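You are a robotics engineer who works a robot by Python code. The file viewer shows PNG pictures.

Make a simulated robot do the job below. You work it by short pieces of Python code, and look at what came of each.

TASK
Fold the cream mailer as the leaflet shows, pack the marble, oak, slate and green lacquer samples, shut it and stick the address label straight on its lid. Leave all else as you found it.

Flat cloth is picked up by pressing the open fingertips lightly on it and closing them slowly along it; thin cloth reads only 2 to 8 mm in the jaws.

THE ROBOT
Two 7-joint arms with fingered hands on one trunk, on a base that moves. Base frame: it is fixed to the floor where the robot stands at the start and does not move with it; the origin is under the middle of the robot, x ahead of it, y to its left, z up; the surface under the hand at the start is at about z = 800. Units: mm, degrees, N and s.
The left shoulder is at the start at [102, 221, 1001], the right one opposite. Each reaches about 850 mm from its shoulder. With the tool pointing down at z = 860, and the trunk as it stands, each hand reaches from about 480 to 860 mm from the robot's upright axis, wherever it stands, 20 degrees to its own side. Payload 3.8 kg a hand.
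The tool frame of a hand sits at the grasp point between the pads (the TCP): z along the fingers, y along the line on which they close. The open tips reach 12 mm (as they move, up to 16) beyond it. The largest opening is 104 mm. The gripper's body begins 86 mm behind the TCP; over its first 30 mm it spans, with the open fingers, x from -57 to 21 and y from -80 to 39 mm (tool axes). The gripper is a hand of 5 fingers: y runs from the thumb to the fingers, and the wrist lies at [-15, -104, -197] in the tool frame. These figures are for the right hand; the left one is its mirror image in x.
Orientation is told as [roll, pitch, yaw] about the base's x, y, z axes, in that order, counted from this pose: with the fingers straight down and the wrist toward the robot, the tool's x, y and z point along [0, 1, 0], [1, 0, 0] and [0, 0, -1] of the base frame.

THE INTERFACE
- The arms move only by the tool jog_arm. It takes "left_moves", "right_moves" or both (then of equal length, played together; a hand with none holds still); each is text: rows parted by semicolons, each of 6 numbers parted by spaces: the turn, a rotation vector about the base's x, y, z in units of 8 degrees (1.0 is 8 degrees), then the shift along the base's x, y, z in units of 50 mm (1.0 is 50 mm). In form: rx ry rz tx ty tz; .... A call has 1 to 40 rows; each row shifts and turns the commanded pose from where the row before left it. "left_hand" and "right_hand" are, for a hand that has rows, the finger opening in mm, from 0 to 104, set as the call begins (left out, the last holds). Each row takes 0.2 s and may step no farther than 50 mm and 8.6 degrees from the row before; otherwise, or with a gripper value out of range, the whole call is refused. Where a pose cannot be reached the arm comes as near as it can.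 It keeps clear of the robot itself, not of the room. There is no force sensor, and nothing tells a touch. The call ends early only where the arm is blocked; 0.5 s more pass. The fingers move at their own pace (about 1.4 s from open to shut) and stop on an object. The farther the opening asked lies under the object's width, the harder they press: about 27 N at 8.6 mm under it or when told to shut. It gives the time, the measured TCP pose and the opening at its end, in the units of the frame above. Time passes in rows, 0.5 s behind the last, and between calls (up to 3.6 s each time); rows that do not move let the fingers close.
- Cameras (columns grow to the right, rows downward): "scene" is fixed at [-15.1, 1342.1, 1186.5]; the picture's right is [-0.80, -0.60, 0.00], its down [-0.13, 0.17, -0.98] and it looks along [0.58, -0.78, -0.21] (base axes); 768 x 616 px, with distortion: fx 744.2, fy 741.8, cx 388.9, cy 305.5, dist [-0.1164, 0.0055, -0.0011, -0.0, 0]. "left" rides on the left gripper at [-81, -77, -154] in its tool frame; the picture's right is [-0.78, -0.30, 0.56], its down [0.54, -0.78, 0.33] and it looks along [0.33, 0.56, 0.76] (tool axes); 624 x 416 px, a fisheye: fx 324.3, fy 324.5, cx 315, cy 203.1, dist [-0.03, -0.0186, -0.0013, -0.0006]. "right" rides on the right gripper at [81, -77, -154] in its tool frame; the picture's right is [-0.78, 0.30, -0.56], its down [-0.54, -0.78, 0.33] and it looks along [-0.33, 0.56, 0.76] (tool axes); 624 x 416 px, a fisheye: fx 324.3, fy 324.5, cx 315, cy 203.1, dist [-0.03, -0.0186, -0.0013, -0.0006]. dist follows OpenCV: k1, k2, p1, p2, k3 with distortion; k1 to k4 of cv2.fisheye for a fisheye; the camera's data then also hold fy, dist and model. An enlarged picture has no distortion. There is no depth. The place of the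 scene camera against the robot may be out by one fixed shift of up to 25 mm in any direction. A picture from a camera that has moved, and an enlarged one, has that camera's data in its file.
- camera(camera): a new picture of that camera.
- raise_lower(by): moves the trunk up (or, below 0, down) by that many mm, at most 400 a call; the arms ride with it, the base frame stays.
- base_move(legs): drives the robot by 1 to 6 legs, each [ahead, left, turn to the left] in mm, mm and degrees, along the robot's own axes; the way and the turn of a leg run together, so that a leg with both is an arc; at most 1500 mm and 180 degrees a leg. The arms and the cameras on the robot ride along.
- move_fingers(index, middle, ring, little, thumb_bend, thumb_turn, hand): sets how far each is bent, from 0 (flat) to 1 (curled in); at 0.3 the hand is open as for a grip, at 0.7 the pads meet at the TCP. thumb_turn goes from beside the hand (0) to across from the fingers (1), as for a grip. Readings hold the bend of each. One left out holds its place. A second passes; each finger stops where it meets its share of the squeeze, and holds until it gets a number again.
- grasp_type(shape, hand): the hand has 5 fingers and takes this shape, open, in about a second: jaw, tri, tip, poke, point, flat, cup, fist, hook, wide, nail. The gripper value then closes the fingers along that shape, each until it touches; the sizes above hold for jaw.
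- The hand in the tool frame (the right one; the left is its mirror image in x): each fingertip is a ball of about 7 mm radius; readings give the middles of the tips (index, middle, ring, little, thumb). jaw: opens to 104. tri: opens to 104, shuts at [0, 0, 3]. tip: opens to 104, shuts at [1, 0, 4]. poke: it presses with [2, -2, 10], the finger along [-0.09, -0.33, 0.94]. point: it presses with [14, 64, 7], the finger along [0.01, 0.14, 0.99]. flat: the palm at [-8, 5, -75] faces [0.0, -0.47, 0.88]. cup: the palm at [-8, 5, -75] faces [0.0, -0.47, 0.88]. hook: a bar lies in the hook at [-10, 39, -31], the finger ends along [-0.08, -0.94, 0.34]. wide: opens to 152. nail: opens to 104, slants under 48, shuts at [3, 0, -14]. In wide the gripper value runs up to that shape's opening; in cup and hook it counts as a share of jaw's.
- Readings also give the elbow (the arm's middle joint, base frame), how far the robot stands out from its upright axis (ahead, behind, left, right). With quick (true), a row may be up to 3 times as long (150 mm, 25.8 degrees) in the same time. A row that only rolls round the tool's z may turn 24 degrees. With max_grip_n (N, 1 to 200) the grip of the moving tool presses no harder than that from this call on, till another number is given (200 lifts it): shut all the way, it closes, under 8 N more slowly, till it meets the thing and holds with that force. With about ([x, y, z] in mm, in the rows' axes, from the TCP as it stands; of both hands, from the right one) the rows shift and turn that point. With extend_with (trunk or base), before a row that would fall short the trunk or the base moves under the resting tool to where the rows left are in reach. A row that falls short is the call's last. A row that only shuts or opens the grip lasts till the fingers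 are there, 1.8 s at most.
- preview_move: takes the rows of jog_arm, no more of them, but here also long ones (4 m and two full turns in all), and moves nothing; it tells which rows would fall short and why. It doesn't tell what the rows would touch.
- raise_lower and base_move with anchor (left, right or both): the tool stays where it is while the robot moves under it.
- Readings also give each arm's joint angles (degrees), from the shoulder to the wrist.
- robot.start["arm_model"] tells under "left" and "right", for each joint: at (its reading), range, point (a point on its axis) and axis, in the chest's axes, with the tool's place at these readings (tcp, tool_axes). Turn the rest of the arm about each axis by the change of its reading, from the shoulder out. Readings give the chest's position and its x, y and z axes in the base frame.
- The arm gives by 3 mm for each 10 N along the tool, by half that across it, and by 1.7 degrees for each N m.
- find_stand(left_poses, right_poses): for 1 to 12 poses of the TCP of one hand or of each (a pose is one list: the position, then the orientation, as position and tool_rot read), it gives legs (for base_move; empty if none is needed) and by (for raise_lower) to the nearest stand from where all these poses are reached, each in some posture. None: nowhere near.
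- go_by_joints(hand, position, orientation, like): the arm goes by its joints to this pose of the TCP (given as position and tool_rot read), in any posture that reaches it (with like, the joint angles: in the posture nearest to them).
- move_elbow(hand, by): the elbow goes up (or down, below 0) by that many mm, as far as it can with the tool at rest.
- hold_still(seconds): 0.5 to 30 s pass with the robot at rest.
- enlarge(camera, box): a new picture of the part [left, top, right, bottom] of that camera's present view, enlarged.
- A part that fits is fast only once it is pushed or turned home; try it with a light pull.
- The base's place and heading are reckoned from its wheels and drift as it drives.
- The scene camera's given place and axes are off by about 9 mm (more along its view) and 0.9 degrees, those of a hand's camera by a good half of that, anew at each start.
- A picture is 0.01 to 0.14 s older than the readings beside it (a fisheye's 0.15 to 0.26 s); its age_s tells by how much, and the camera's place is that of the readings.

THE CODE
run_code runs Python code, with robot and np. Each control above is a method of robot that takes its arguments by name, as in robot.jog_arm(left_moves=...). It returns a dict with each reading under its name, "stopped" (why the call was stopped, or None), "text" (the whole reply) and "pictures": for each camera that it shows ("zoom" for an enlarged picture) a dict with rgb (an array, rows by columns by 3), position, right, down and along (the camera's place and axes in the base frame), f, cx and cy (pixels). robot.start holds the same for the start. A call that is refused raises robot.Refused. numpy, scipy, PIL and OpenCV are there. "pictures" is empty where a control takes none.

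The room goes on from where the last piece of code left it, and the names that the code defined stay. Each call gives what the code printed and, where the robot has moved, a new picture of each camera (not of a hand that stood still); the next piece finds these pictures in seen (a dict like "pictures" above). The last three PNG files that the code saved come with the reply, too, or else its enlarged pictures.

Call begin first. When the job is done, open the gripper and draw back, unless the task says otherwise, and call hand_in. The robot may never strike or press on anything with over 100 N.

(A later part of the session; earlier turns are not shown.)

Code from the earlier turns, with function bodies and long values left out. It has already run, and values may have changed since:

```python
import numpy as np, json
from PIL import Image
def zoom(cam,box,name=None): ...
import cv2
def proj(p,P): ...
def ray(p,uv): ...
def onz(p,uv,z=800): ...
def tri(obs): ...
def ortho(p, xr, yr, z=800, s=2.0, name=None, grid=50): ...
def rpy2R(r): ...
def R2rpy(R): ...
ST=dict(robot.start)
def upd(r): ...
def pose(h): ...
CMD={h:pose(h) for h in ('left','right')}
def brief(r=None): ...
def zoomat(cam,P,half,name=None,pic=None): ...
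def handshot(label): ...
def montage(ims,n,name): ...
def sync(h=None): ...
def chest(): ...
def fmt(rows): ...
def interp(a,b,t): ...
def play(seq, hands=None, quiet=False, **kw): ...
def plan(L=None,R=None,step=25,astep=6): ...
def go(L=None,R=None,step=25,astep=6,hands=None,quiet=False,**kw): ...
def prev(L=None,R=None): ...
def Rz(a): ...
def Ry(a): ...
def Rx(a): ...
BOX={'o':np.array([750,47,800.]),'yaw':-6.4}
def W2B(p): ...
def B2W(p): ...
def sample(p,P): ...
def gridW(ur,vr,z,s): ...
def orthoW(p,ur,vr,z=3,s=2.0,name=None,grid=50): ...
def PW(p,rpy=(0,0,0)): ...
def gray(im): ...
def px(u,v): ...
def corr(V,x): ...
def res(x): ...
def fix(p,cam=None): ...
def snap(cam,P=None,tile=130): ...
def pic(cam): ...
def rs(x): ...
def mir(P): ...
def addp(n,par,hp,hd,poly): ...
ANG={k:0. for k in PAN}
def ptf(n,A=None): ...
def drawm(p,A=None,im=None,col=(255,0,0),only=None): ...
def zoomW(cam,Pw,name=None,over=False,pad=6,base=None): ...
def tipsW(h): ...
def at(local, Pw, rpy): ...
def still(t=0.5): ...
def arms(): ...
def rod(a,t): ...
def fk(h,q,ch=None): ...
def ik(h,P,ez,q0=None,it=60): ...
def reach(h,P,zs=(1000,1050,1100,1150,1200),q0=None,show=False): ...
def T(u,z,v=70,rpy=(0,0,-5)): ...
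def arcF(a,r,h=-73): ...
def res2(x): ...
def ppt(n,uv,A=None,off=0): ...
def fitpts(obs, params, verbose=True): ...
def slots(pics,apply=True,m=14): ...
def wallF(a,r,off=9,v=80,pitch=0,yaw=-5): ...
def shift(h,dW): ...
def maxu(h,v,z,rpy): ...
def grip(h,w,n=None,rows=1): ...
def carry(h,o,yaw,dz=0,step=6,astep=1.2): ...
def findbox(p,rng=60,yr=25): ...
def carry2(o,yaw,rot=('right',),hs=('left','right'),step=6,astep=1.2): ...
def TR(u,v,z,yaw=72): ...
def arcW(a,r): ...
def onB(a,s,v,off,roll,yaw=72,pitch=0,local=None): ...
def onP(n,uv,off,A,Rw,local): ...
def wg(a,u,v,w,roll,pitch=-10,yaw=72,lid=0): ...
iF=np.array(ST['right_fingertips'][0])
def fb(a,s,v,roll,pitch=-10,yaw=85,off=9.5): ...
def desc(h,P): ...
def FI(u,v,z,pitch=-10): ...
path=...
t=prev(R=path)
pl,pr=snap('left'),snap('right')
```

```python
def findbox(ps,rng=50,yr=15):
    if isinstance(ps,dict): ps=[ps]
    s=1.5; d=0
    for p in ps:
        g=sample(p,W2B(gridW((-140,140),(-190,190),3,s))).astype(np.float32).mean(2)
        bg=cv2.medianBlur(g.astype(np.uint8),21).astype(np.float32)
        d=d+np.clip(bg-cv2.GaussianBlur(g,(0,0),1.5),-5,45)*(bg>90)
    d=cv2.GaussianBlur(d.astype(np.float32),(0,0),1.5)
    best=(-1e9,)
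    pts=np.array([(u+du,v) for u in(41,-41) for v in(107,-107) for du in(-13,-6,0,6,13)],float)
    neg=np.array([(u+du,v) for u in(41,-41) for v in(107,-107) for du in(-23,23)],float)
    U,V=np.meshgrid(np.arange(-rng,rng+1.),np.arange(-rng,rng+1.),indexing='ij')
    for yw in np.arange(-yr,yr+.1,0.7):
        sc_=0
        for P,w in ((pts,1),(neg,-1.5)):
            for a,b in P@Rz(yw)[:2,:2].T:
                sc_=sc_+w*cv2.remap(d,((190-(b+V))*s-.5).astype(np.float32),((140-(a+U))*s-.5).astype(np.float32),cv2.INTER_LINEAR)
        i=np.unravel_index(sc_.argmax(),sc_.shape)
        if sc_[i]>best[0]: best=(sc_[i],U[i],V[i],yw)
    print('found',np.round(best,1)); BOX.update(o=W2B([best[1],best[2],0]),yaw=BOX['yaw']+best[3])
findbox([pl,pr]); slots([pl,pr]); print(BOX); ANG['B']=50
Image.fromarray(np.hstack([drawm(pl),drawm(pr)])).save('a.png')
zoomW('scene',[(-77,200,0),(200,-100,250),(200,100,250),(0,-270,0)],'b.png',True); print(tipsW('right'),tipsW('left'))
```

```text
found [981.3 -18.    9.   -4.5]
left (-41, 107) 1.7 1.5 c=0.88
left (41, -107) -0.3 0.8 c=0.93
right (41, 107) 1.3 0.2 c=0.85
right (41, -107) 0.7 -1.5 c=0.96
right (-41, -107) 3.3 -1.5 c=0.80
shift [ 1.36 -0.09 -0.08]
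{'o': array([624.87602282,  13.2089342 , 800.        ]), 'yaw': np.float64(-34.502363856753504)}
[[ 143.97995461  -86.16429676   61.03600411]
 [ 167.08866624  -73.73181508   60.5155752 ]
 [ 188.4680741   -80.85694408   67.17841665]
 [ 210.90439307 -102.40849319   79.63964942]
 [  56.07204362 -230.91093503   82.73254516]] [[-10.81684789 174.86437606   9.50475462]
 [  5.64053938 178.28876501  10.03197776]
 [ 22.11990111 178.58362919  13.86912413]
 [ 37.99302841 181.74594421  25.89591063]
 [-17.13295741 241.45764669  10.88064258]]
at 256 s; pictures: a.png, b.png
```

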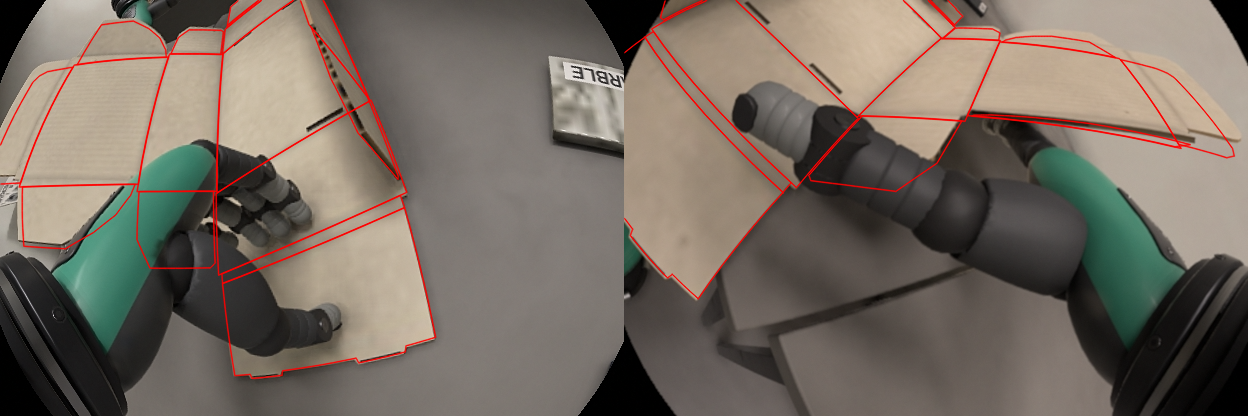

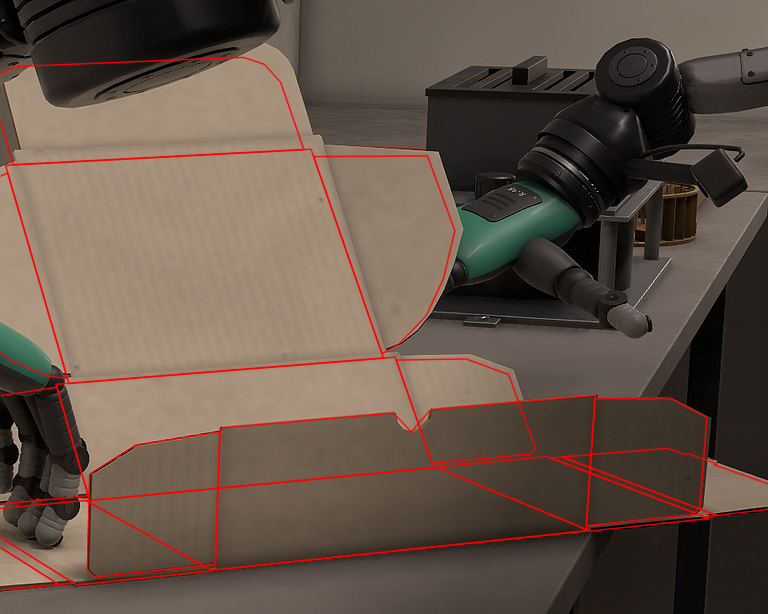

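```python
go(shift('left',(0,0,11)),step=6,quiet=True); sync('left')
go([PW((-26,226,19),(0,0,-85))],quiet=True,step=10)
go(PW((-26,226,6),(0,0,-85)),step=4); print(tipsW('left'))
pl,pr=snap('left'),snap('right'); slots([pl,pr])
path=[fb(a,s,-80,5,pitch=p,yaw=95) for a,s,p in ((60,74,-8),(75,70,-5),(90,66,-3),(105,66,0),(120,66,0),(130,66,0),(138,66,0))]
for P in path[-3:]: desc('right',P)
t=prev(R=path)
if 'every row' in t:
    go(R=path[:5],step=6); arms()
    ANG['B']=120
    pl,pr=snap('left'),snap('right'); slots([pl,pr])
    Image.fromarray(np.hstack([drawm(pl),drawm(pr)])).save('a.png')
    zoomW('scene',[(-77,260,0),(-100,-100,280),(-100,100,280),(0,-270,0)],'b.png',True)
```

```text
t=258.5 stop=None
 l p=[732.2, 212.5, 814.6] rot=[-0.1, 0.0, -119.4] w=52.6 err=[ 0.7 -1.7  8.6] aerr=[0.  0.1 0.1]
 r p=[664.8, -227.1, 823.0] rot=[-8.0, -9.5, 61.8] w=155.1 err=[-2.7  0.1  1.6] aerr=[-0.3  0.3  0.3]
[[-27.48983052 191.62538873  10.01047898]
 [-10.80891976 193.71720106  10.4811567 ]
 [  5.65540953 192.67734207  14.25270206]
 [ 21.77647757 194.51837082  26.22440946]
 [-27.20592065 259.31888079  11.79948067]]
left (-41, 107) -1.3 0.8 c=0.75
left (41, -107) -1.7 2.2 c=0.92
right (41, 107) -0.3 0.2 c=0.86
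right (41, -107) -1.3 -1.2 c=0.96
shift [-1.17  0.57 -0.19]
e0 j4/30 wrist [ 533. -260. 1039.] W [  82. -277.  239.] camW [ -12. -258.  187.] tips [[53.0, -80.0, 62.0], [76.0, -68.0, 59.0], [-37.0, -217.0, 112.0]]
e0 j4/28 wrist [ 525. -254. 1033.] W [  71. -277.  233.] camW [ -23. -258.  182.] tips [[42.0, -80.0, 57.0], [65.0, -68.0, 54.0], [-47.0, -217.0, 107.0]]
e0 j4/27 wrist [ 519. -250. 1028.] W [  64. -277.  228.] camW [ -30. -258.  176.] tips [[35.0, -80.0, 52.0], [58.0, -68.0, 48.0], [-55.0, -217.0, 102.0]]
PREV 7 every row is in reach
right fingertips at the last pose, as now bent (base frame): [[606.0, -70.0, 853.0], [631.0, -73.0, 849.0], [645.0, -92.0, 856.0], [653.0, -120.0, 871.0], [455.0, -131.0, 903.0]]
t=262.8 stop=None
 l p=[732.0, 212.5, 815.1] rot=[0.0, 0.1, -119.8] w=52.6 err=[ 0.5 -1.7  9.1] aerr=[ 0.1 -0.  -0.3]
 r p=[584.9, -173.2, 842.4] rot=[-5.1, 0.5, 59.9] w=156.3 err=[-1.6 -1.3  2.3] aerr=[-0.1 -0.1 -0.4]
left elbow [519.8, 430.9, 1126.9] q [71.2, 35.7, -88.9, 58.9, 119.0, -73.6, -101.2]
right elbow [250.9, -403.2, 1129.0] q [25.9, 72.0, -47.1, 114.7, 82.6, -43.1, -39.5]
right (41, 107) -10.0 -8.8 c=0.82
too few slots
at 263 s; pictures: scene, right, left, a.png, b.png
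```

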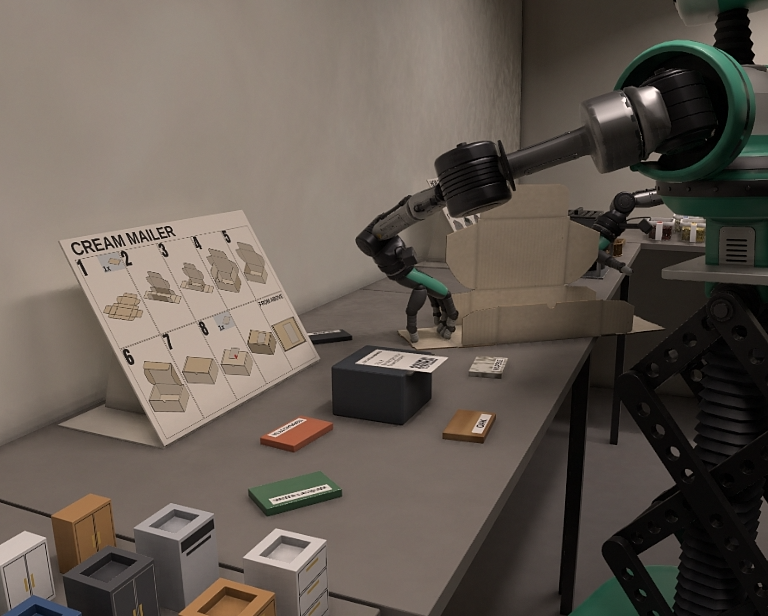

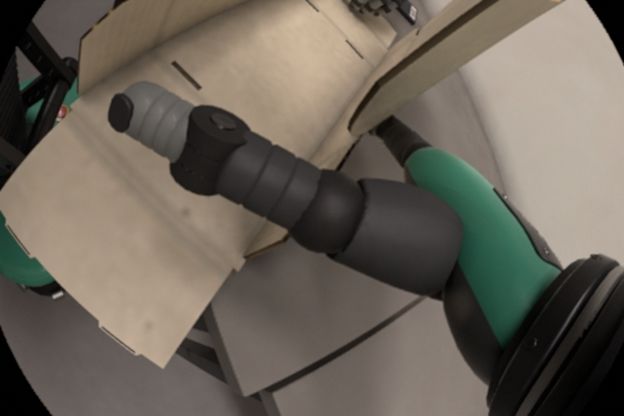

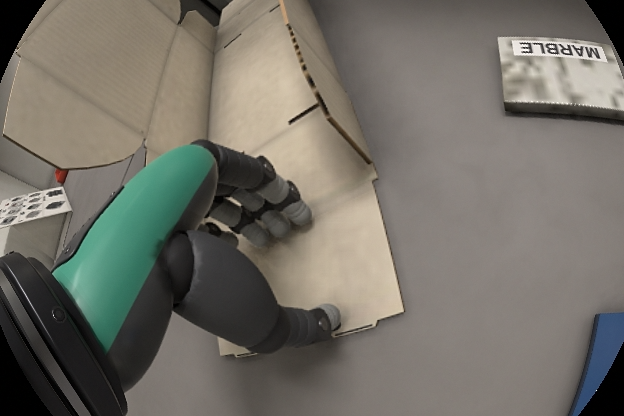

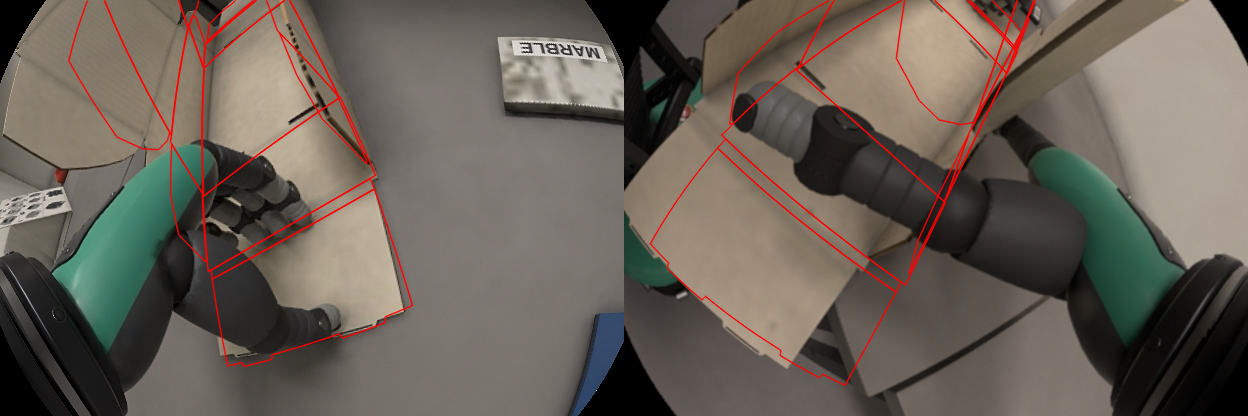

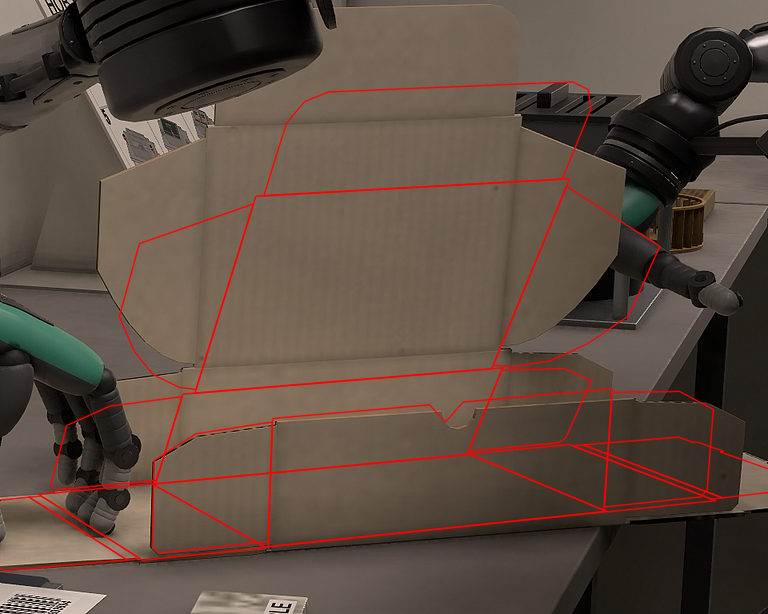

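```python
go(R=[fb(a,s,-80,5,pitch=p,yaw=95) for a,s,p in ((100,66,0),(75,70,0),(55,78,0))],step=8,quiet=True)
go(R=shift('right',(0,-110,40)),quiet=True)
upd(robot.move_fingers(hand='right',thumb_bend=0.7)); still(1); sync('right')
pl,pr=snap('left'),snap('right'); findbox([pl,pr]); slots([pl,pr]); print(BOX); ANG['B']=60
Image.fromarray(np.hstack([drawm(pl),drawm(pr)])).save('a.png')
zs=zoomW('scene',[(-77,260,0),(200,-100,280),(200,100,280),(0,-270,0)],'b.png',True)
```

```text
found [956.8 -19.   -4.   -4.5]
left (-41, 107) 0.0 1.5 c=0.77
left (41, -107) -0.7 0.2 c=0.93
right (41, -107) 0.3 0.2 c=0.95
shift [-0.01  0.65 -0.16]
{'o': array([606.73768946,  22.37494545, 800.        ]), 'yaw': np.float64(-39.35120544484698)}
at 270 s; pictures: scene, right, a.png, b.png
```

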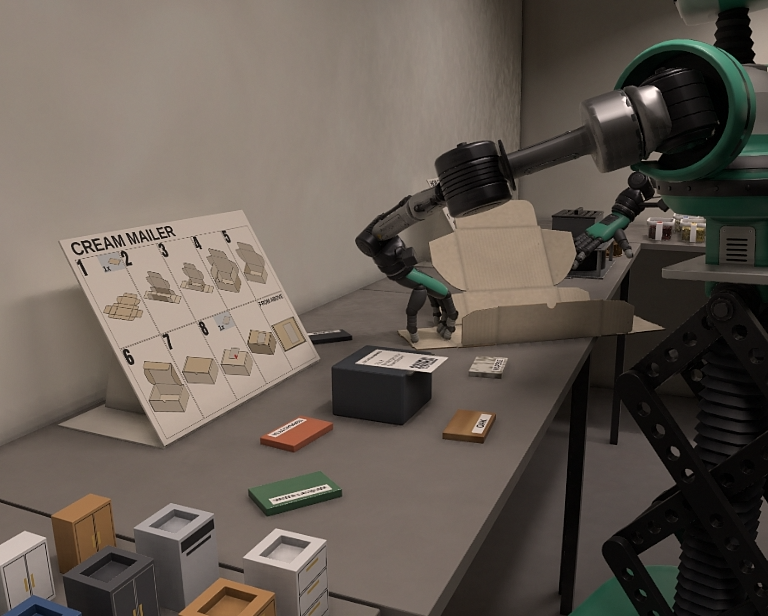

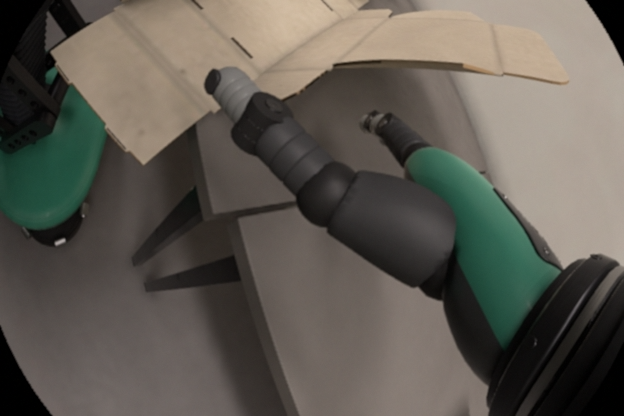

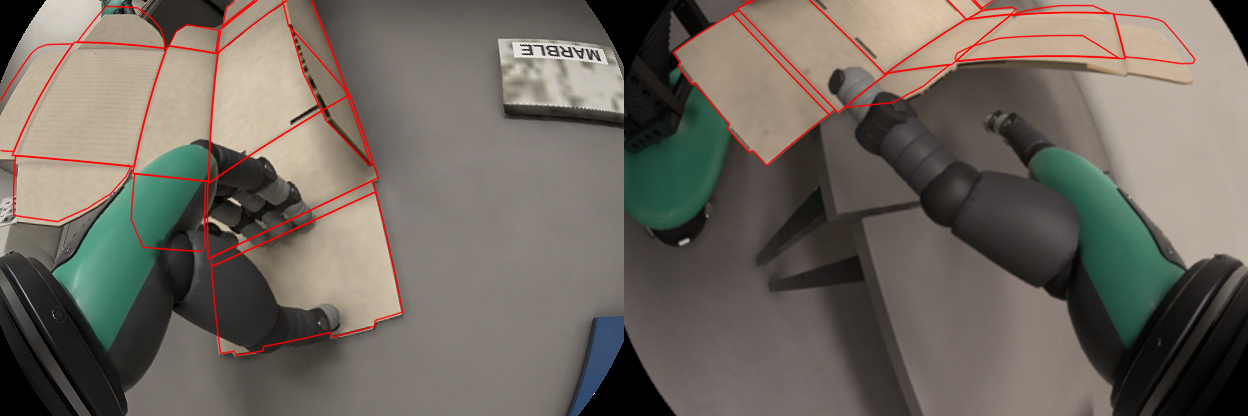

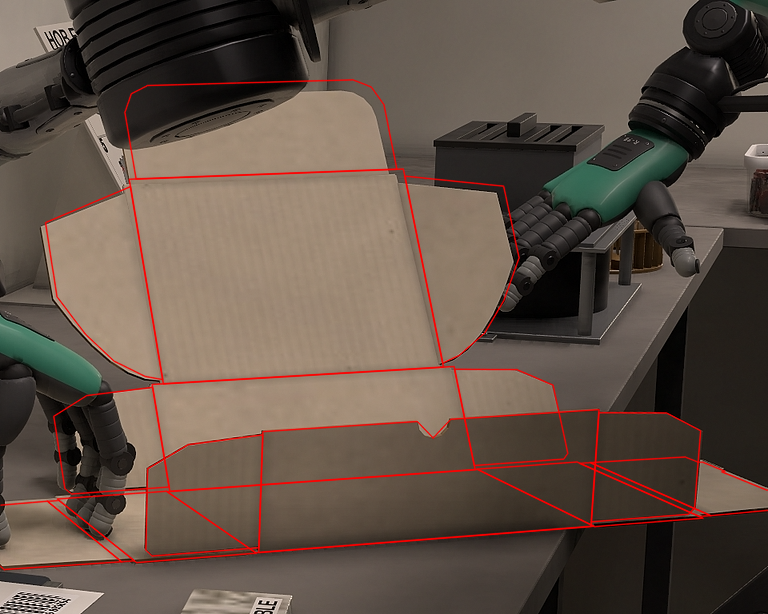

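```python
ANG.update(B=58,wR=20)
go(R=shift('right',(0,-30,50)),quiet=True)
upd(robot.grasp_type(shape='poke',hand='right')); still(1.5); sync('right'); ix=np.array(ST['right_fingertips'][0]); print(ST['right_fingertips'])
go(shift('left',(0,0,7.5)),step=4,quiet=True)
path=[at(ix,(40,-230,150),(0,0,70)),at(ix,(40,-70,120),(0,0,50)),at(ix,(50,-70,14),(0,0,50)),at(ix,(75,-70,14),(0,0,50))]
t=prev(R=path)
if 'every row' in t:
    go(R=path,step=15,quiet=True)
    piv=W2B([-20,200,0]); ang=13; o1=piv+Rz(ang)@(BOX['o']-piv); print(o1)
    carry2(o1[:2],BOX['yaw']+ang,rot=(),hs=('right',))
    go(R=[shift('right',(-25,0,0)),shift('right',(-45,-10,90))],step=15,quiet=True)
pl,pr=snap('left'),snap('right'); findbox([pl,pr]); slots([pl,pr]); print(BOX)
Image.fromarray(np.hstack([drawm(pl),drawm(pr)])).save('a.png')
```

```text
[[1.9, 1.8, 3.1], [-9.7, -3.9, -47.1], [-24.9, -7.1, -54.5], [-38.4, -8.0, -61.5], [5.8, -2.8, -40.2]]
PREV 9 right hand would fall short: row 3, 4, 5, 6, 7, 8, 9 (row 3: joint 4 at its end (1 is at the shoulder); short by 13.0 mm and 2.0 degrees; another posture of the arm reaches the last pose; with extend_with the robot looks for a place from which the rows are in reach)
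right fingertips at the last pose, as now bent (base frame): [[619.0, -79.0, 816.0], [616.0, -91.0, 866.0], [616.0, -107.0, 874.0], [618.0, -120.0, 881.0], [615.0, -76.0, 860.0]]
found [ 9.887e+02  0.000e+00 -1.000e+00 -3.000e-01]
left (-41, 107) 0.3 0.2 c=0.76
left (41, -107) 2.0 -2.5 c=0.92
right (41, 107) -1.3 1.2 c=0.87
right (41, -107) -0.3 0.8 c=0.95
right (-41, -107) -0.3 0.8 c=0.86
shift [0.01 0.08 0.16]
{'o': array([606.15803496,  21.65656705, 800.        ]), 'yaw': np.float64(-39.49101899787355)}
at 274 s; pictures: scene, right, a.png
```

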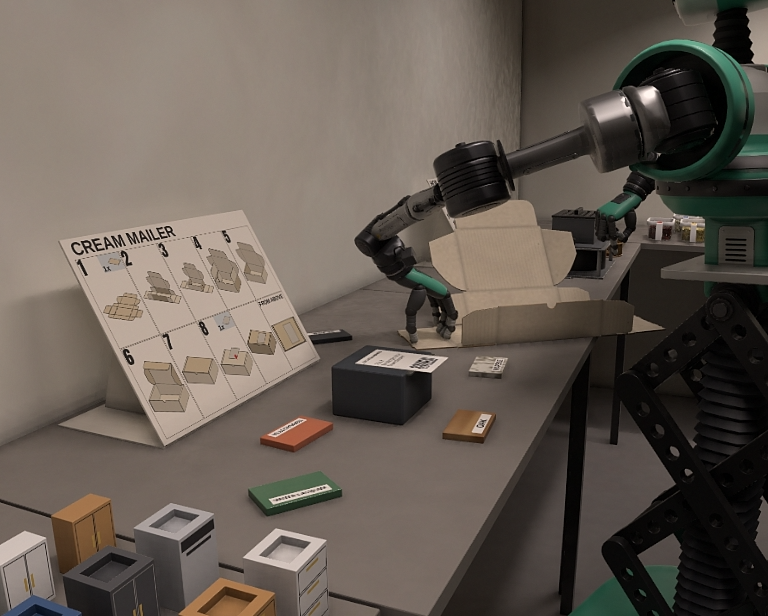

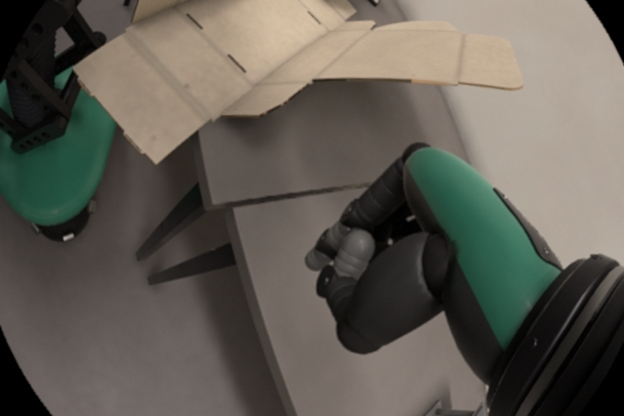

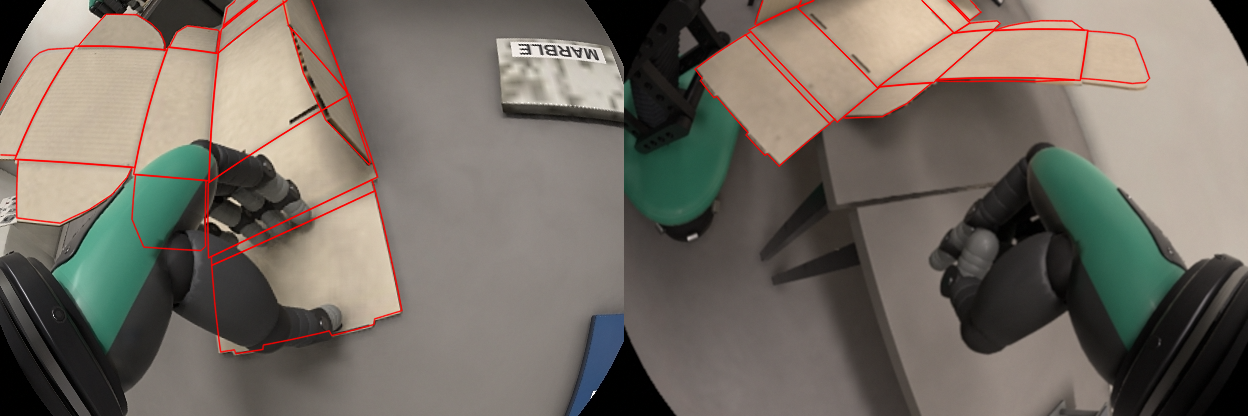

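```python
go(shift('left',(0,0,15)),step=5,quiet=True); sync('left')
go(PW((-20,200,130),(0,0,-60)),quiet=True)
upd(robot.grasp_type(shape='poke',hand='left')); still(1.5); sync('left'); ixL=np.array(ST['left_fingertips'][0]); print(ixL)
path=[at(ixL,(30,-30,120),(0,-12,-10)),at(ixL,(45,-35,14),(0,-12,-10)),at(ixL,(75,-35,14),(0,-12,-10))]
t=prev(L=path)
if 'every row' in t:
    go(path,step=15,quiet=True)
    pl,pr=snap('left'),snap('right'); findbox([pl,pr],20,8)
    go(shift('left',(55,12,0)),step=6)
    go([shift('left',(-25,0,0)),shift('left',(-70,50,100))],step=15,quiet=True)
    BOX['o']=W2B([50,10,0])
pl,pr=snap('left'),snap('right'); findbox([pl,pr],40,20); slots([pl,pr]); print(BOX)
Image.fromarray(np.hstack([drawm(pl),drawm(pr)])).save('a.png')
```

```text
[-3.3 -1.9  2.1]
PREV 7 every row is in reach
left fingertips at the last pose, as now bent (base frame): [[643.0, -53.0, 815.0], [644.0, -36.0, 863.0], [653.0, -22.0, 870.0], [661.0, -12.0, 876.0], [634.0, -47.0, 857.0]]
found [1.0134e+03 1.0000e+00 1.0000e+00 4.0000e-01]
t=288.2 stop=None
 l p=[695.9, -77.6, 819.4] rot=[-0.2, -12.0, -49.4] w=0.0 err=[ 0.4 -0.2  3. ] aerr=[-0.1  0.1  0. ]
 r p=[568.5, -330.1, 926.2] rot=[-5.2, 0.8, 60.4] w=0.0 err=[ 1.2 -0.4  0.3] aerr=[-0.   0.1  0.1]
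found [1126.6   -3.   -22.    16.4]
left (41, 107) 2.0 2.2 c=0.94
left (41, -107) 0.3 0.5 c=0.95
left (-41, -107) 0.7 1.2 c=0.89
right (41, 107) 2.3 -1.2 c=0.82
right (41, -107) -0.7 -1.2 c=0.95
right (-41, -107) -0.3 -0.8 c=0.82
shift [ 1.04  0.23 -0.51]
{'o': array([637.52774283, -17.34533188, 800.        ]), 'yaw': np.float64(-23.20234861536959)}
at 291 s; pictures: scene, left, a.png
```

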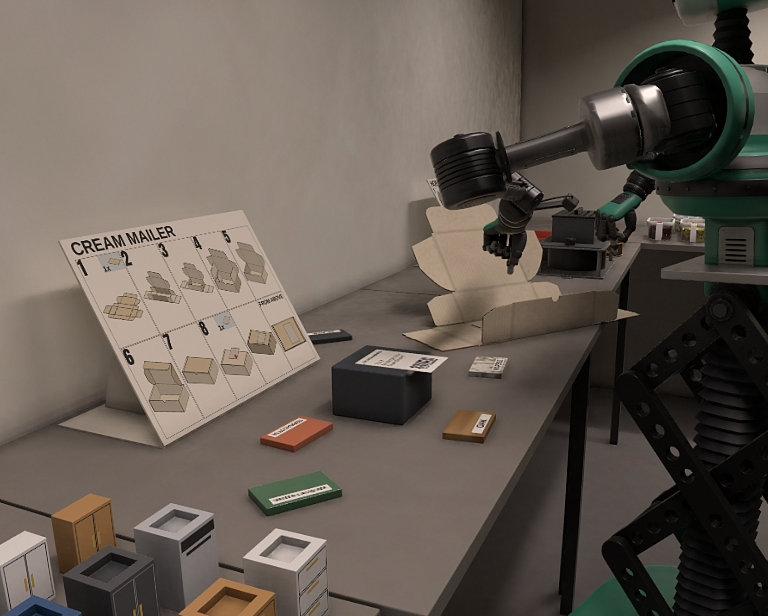

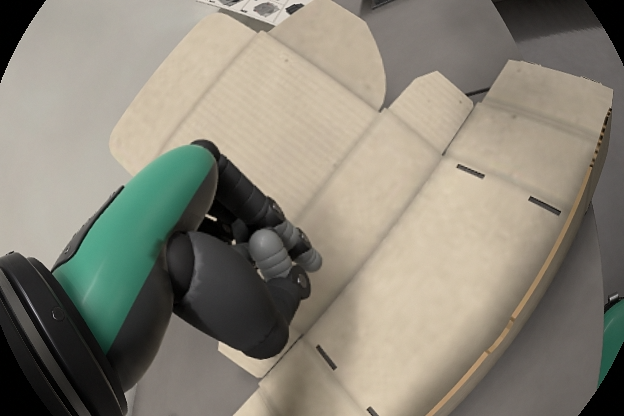

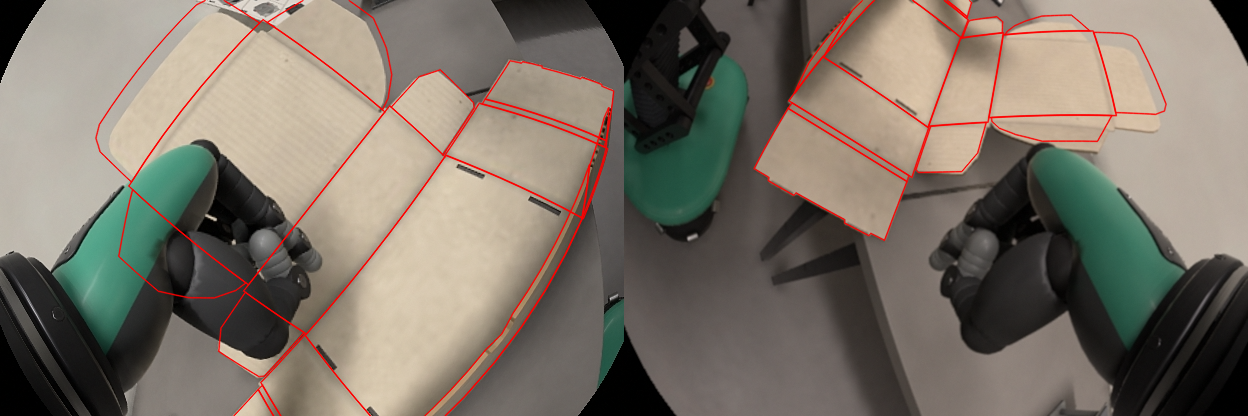

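```python
ANG.update(B=56,lid=-2)
go(PW((-20,190,130),(0,0,-80)),quiet=True)
upd(robot.grasp_type(shape='flat',hand='left')); upd(robot.grasp_type(shape='flat',hand='right')); still(1.5)
upd(robot.move_fingers(hand='right',thumb_bend=0.25,thumb_turn=0.0)); still(1); sync(); print(ST['left_fingertips'])
mL=np.array(ST['left_fingertips'][1])
def HL(u,v,z): return at(mL,(u,v,z),(0,-10,-90))
path=[HL(-10,45,70),HL(-10,45,18)]
for P in path: desc('left',P)
t=prev(L=path)
if 'every row' in t:
    go(path,step=15,quiet=True); still(); sync('left')
    for z in (10,6,2):
        go(HL(-10,45,z),step=4,quiet=True); print(z,np.round(B2W(pose('left')[0])-B2W(CMD['left'][0]),1),np.round(tipsW('left')[:,2],1),ST['left_fingertips'][:3])
zs=zoomW('scene',[(-77,260,0),(100,-100,180),(100,100,180),(0,-170,0)],'b.png',True)
```

```text
[[-12.4, 95.6, -24.5], [11.0, 105.6, -20.3], [32.9, 96.8, -23.3], [55.3, 75.8, -36.9], [-41.1, 57.3, -46.9]]
e0 j5/47 wrist [ 743.  245. 1008.] W [ -6. 283. 208.] camW [-102.  248.  170.] tips [[-33.0, 56.0, 72.0], [-10.0, 45.0, 70.0], [-62.0, 97.0, 88.0]]
e0 j5/37 wrist [743. 245. 956.] W [ -6. 283. 156.] camW [-102.  248.  118.] tips [[-33.0, 56.0, 20.0], [-10.0, 45.0, 18.0], [-62.0, 97.0, 36.0]]
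PREV 3 every row is in reach
left fingertips at the last pose, as now bent (base frame): [[629.0, 47.0, 821.0], [646.0, 28.0, 819.0], [670.0, 28.0, 821.0], [700.0, 41.0, 829.0], [619.0, 97.0, 837.0]]
10 [-1.2 -1.4 -0.1] [11.7 10.1 11.8 21.2 27.8] [[-11.9, 96.1, -23.6], [11.0, 105.6, -20.3], [32.9, 97.2, -23.5]]
6 [-0.7 -0.9  1.2] [ 9.5  8.7  9.6 18.9 25.4] [[-11.9, 96.1, -23.6], [12.1, 108.3, -20.6], [32.9, 97.2, -23.5]]
2 [-0.9 -0.5  3.4] [ 9.7  9.8  9.8 17.9 24. ] [[-11.4, 95.2, -24.9], [11.0, 107.7, -22.5], [32.9, 97.6, -24.5]]
at 305 s; pictures: scene, right, left, b.png
```

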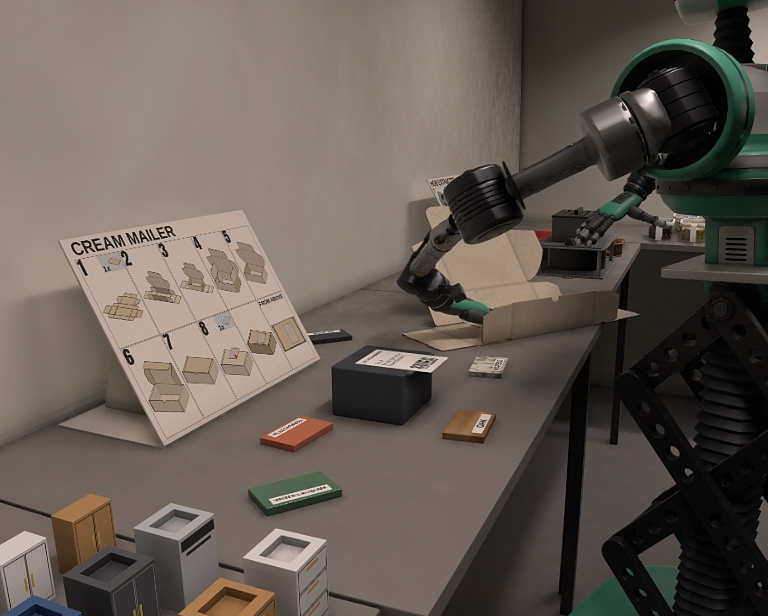

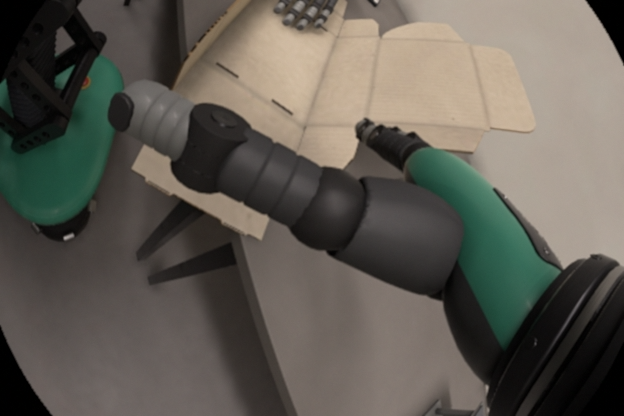

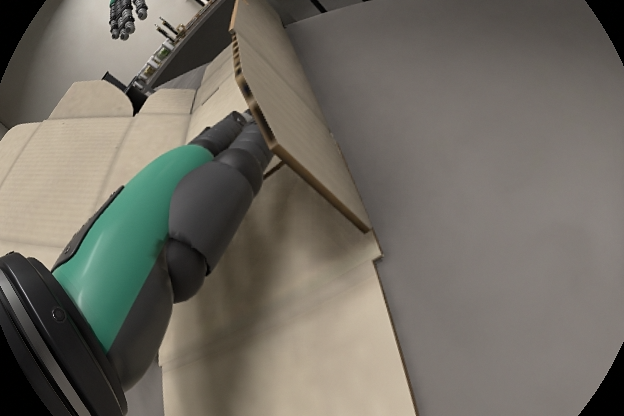

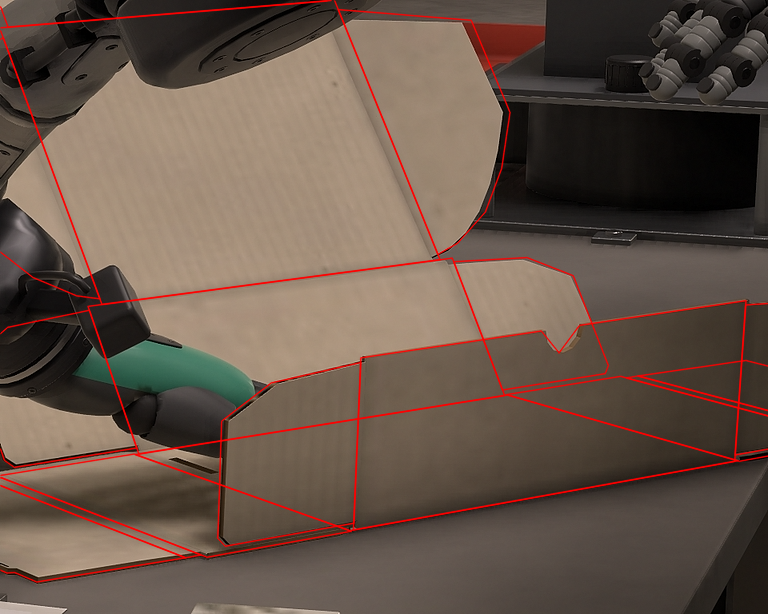

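```python
go(HL(-10,45,-2),step=4,quiet=True)
path=[fb(45,95,-200,5,pitch=-8,yaw=92),fb(45,92,-92,5,pitch=-8,yaw=92)]+[fb(a,s,v,5,pitch=p,yaw=95) for a,s,v,p in ((62,90,-88,-8),(78,90,-70,-5),(90,95,-55,-3),(103,100,-55,0),(115,100,-55,0))]
t=prev(R=path)
if 'every row' in t:
    go(R=path[:2],step=15,quiet=True); go(R=path[2:],step=6); arms()
    ANG.update(B=112,lid=6)
    pl,pr=snap('left'),snap('right'); slots([pl,pr])
    Image.fromarray(np.hstack([drawm(pl),drawm(pr)])).save('a.png')
    zoomW('scene',[(-77,260,0),(-100,-100,280),(-100,100,280),(0,-270,0)],'b.png',True)
```

```text
PREV 10 every row is in reach
right fingertips at the last pose, as now bent (base frame): [[655.0, -85.0, 893.0], [681.0, -81.0, 893.0], [697.0, -99.0, 896.0], [710.0, -125.0, 911.0], [520.0, -173.0, 946.0]]
t=315.9 stop=None
 l p=[673.7, 121.9, 766.1] rot=[0.5, -12.2, -113.2] w=95.8 err=[-1.8 -2.7  6.4] aerr=[-2.2  0.4  0.1]
 r p=[638.9, -179.1, 872.5] rot=[-4.6, 0.0, 71.4] w=156.8 err=[-0.4  1.8 -0.3] aerr=[ 0.5  0.2 -0.4]
left elbow [506.2, 420.8, 1090.9] q [61.9, 32.8, -88.9, 63.5, 128.2, -59.9, -100.3]
right elbow [297.8, -385.1, 1113.2] q [39.3, 62.5, -49.0, 100.8, 94.2, -58.2, -57.9]
too few slots
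at 316 s; pictures: scene, right, a.png, b.png
```

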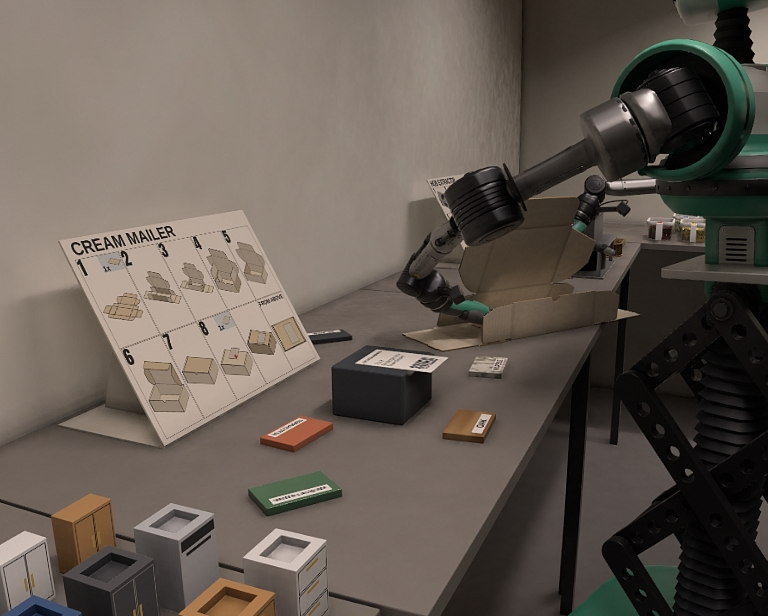

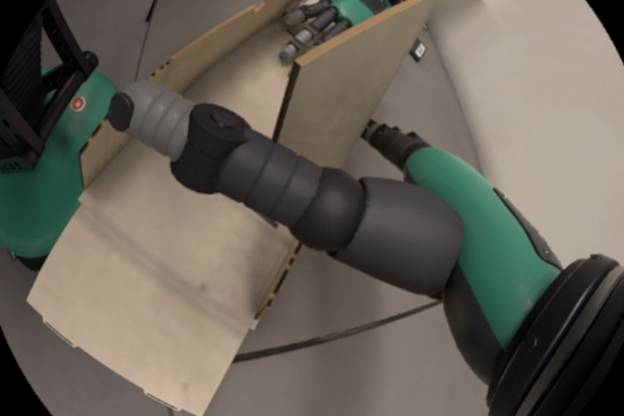

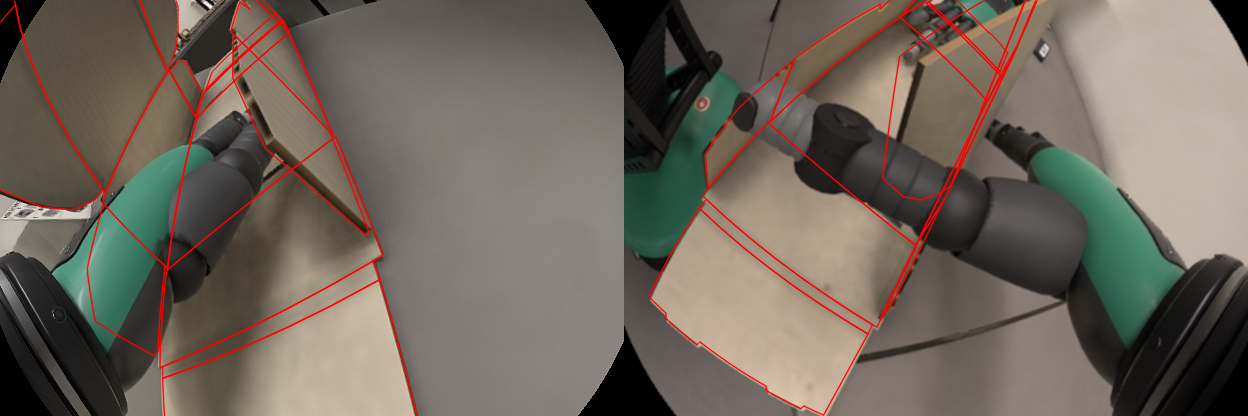

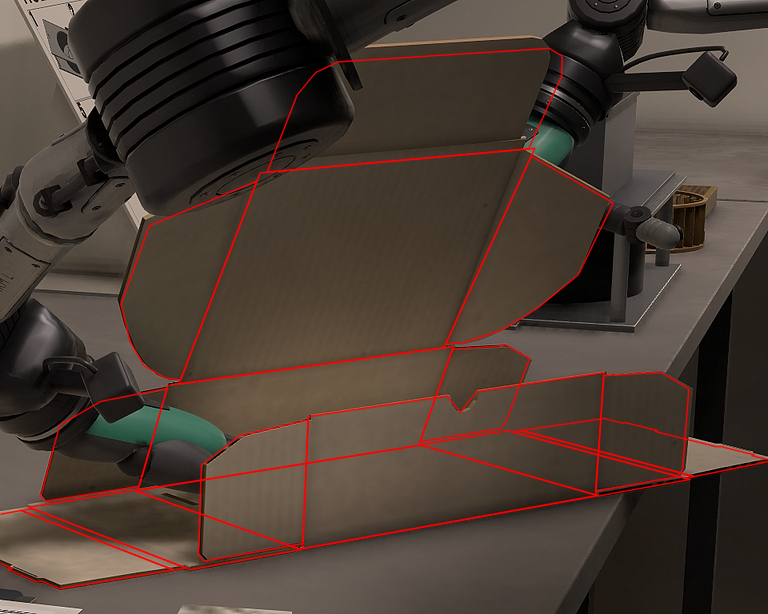

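```python
go(R=[fb(a,s,-55,5,pitch=0,yaw=95) for a,s in ((122,92),(130,85),(137,82))],step=5); still(0.7)
ANG.update(B=135,lid=6)
regB=[(-77,200,0),(-100,-100,280),(100,100,280),(0,-200,0)]
zoomW('scene',regB,'a.png',True)
go(R=[fb(a,s,v,5,pitch=0,yaw=95) for a,s,v in ((120,82,-55),(100,82,-55),(75,82,-75),(65,82,-90))],step=8,quiet=True); still(2)
ANG.update(B=90,lid=0)
zs=zoomW('scene',regB,'b.png',True)
pl,pr=snap('left'),snap('right')
Image.fromarray(np.hstack([drawm(pl),drawm(pr)])).save('c.png')
```

```text
t=318.0 stop=None
 l p=[674.1, 122.0, 765.0] rot=[0.6, -12.1, -113.2] w=95.8 err=[-1.4 -2.6  5.3] aerr=[-2.2  0.3  0.1]
 r p=[620.0, -170.8, 843.0] rot=[-4.7, -0.5, 71.7] w=157.6 err=[-1.1  2.3  1.9] aerr=[ 1.  -0.  -0.1]
at 325 s; pictures: scene, right, a.png, b.png, c.png
```

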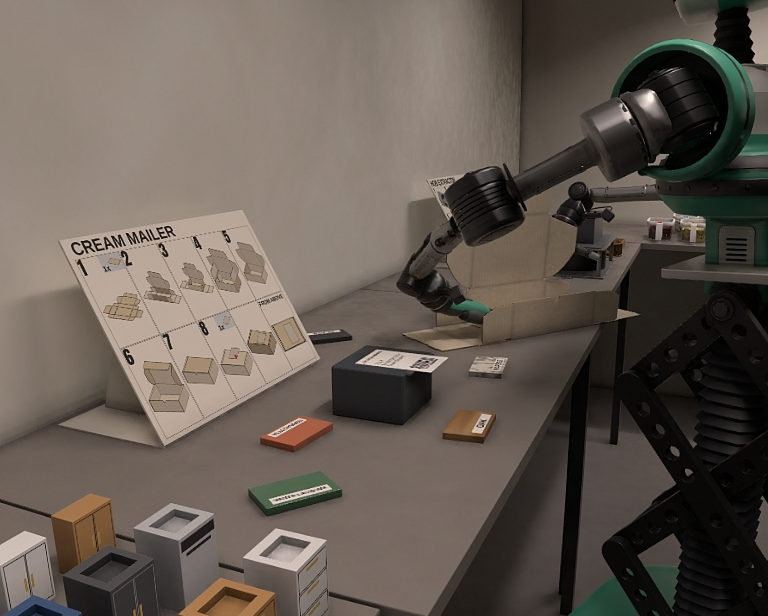

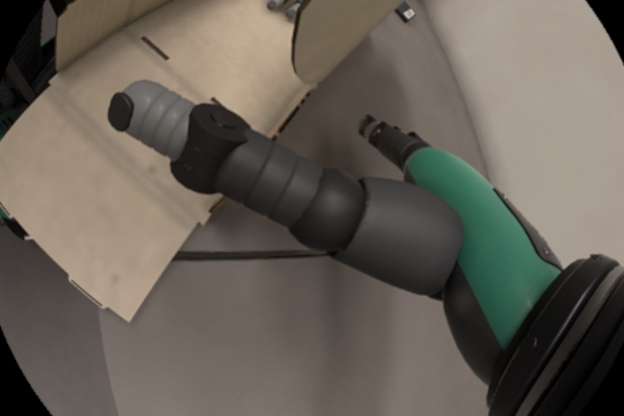

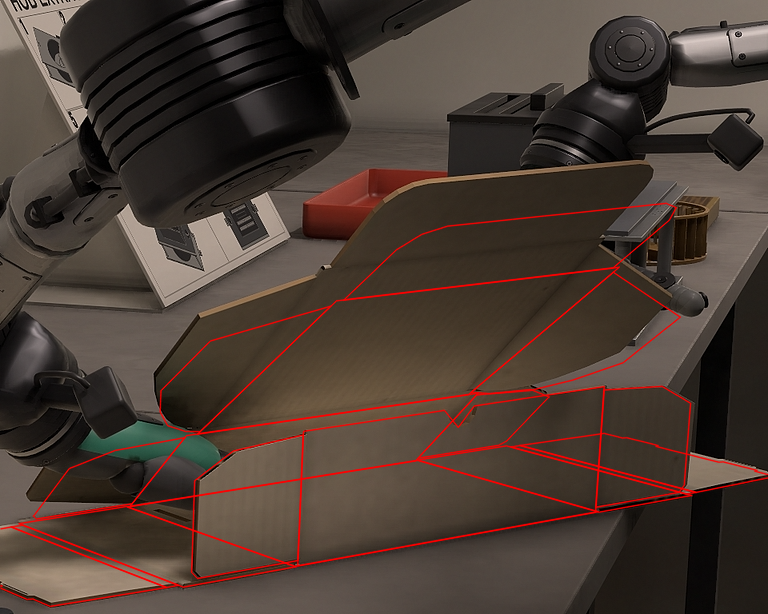

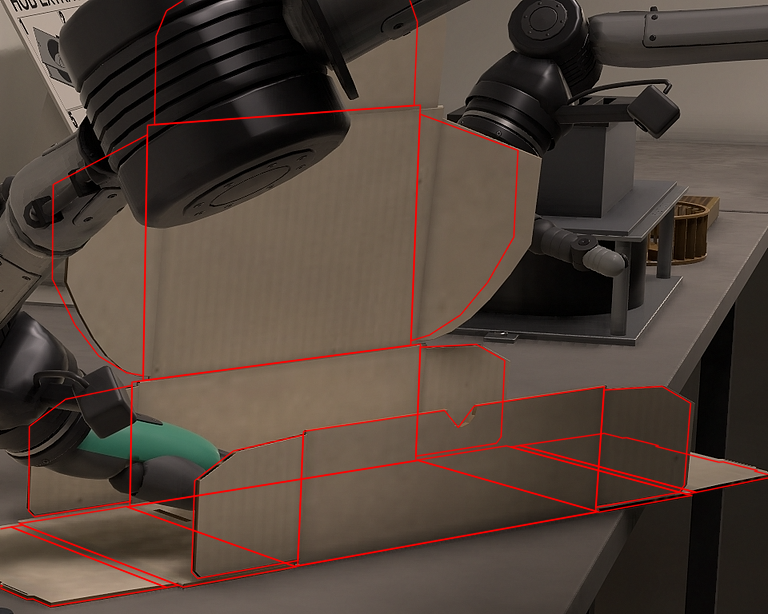

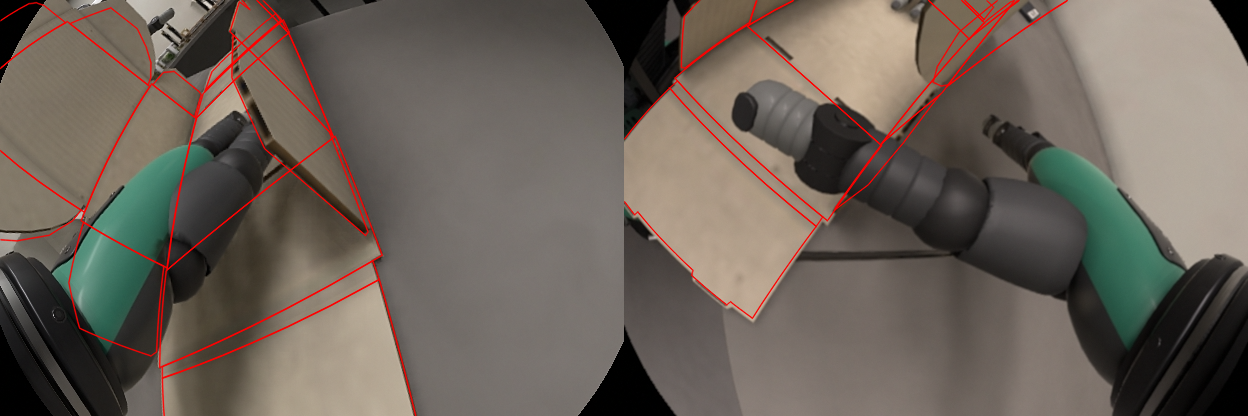

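```python
fitpts([(zs,(541,156),'wR',(272,-168)),(zs,(533,243),'wR',(218,-168)),(zs,(443,108),'lid',(301.5,-103)),(zs,(511,361),'eBR',(134,-183)),(zs,(426,345),'B',(152,-111)),(zs,(138,381),'B',(152,111)),(zs,(66,280),'wL',(218,168))],['B','lid','wR','wL','eBR'])
go(shift('left',(0,0,20)),shift('right',(0,-110,30)),step=10,quiet=True); sync()
go([shift('left',(0,90,50)),PW((-40,300,140),(0,0,-70))],PW((20,-320,150),(0,0,75)),quiet=True)
upd(robot.grasp_type(shape='poke',hand='left')); upd(robot.grasp_type(shape='poke',hand='right')); still(1.5); sync()
pl,pr=snap('left'),snap('right'); slots([pl,pr])
Image.fromarray(np.hstack([drawm(pl),drawm(pr)])).save('c.png')
zs=zoomW('scene',regB,'b.png',True)
```

```text
{'B': 94.9, 'lid': 0.2, 'wR': 24.6, 'wL': 0.6, 'eBR': 0.7} pose  res [1.7 1.9 0.7 0.6 0.8 1.7 1.7]
left (41, 107) 0.0 -0.2 c=0.91
left (41, -107) 0.7 -0.5 c=0.91
left (-41, -107) 1.0 -0.5 c=0.91
right (41, 107) 1.7 0.2 c=0.85
right (41, -107) 0.7 -0.5 c=0.91
right (-41, -107) 0.3 -0.8 c=0.83
shift [ 0.72 -0.39 -0.  ]
at 334 s; pictures: scene, right, left, c.png, b.png
```

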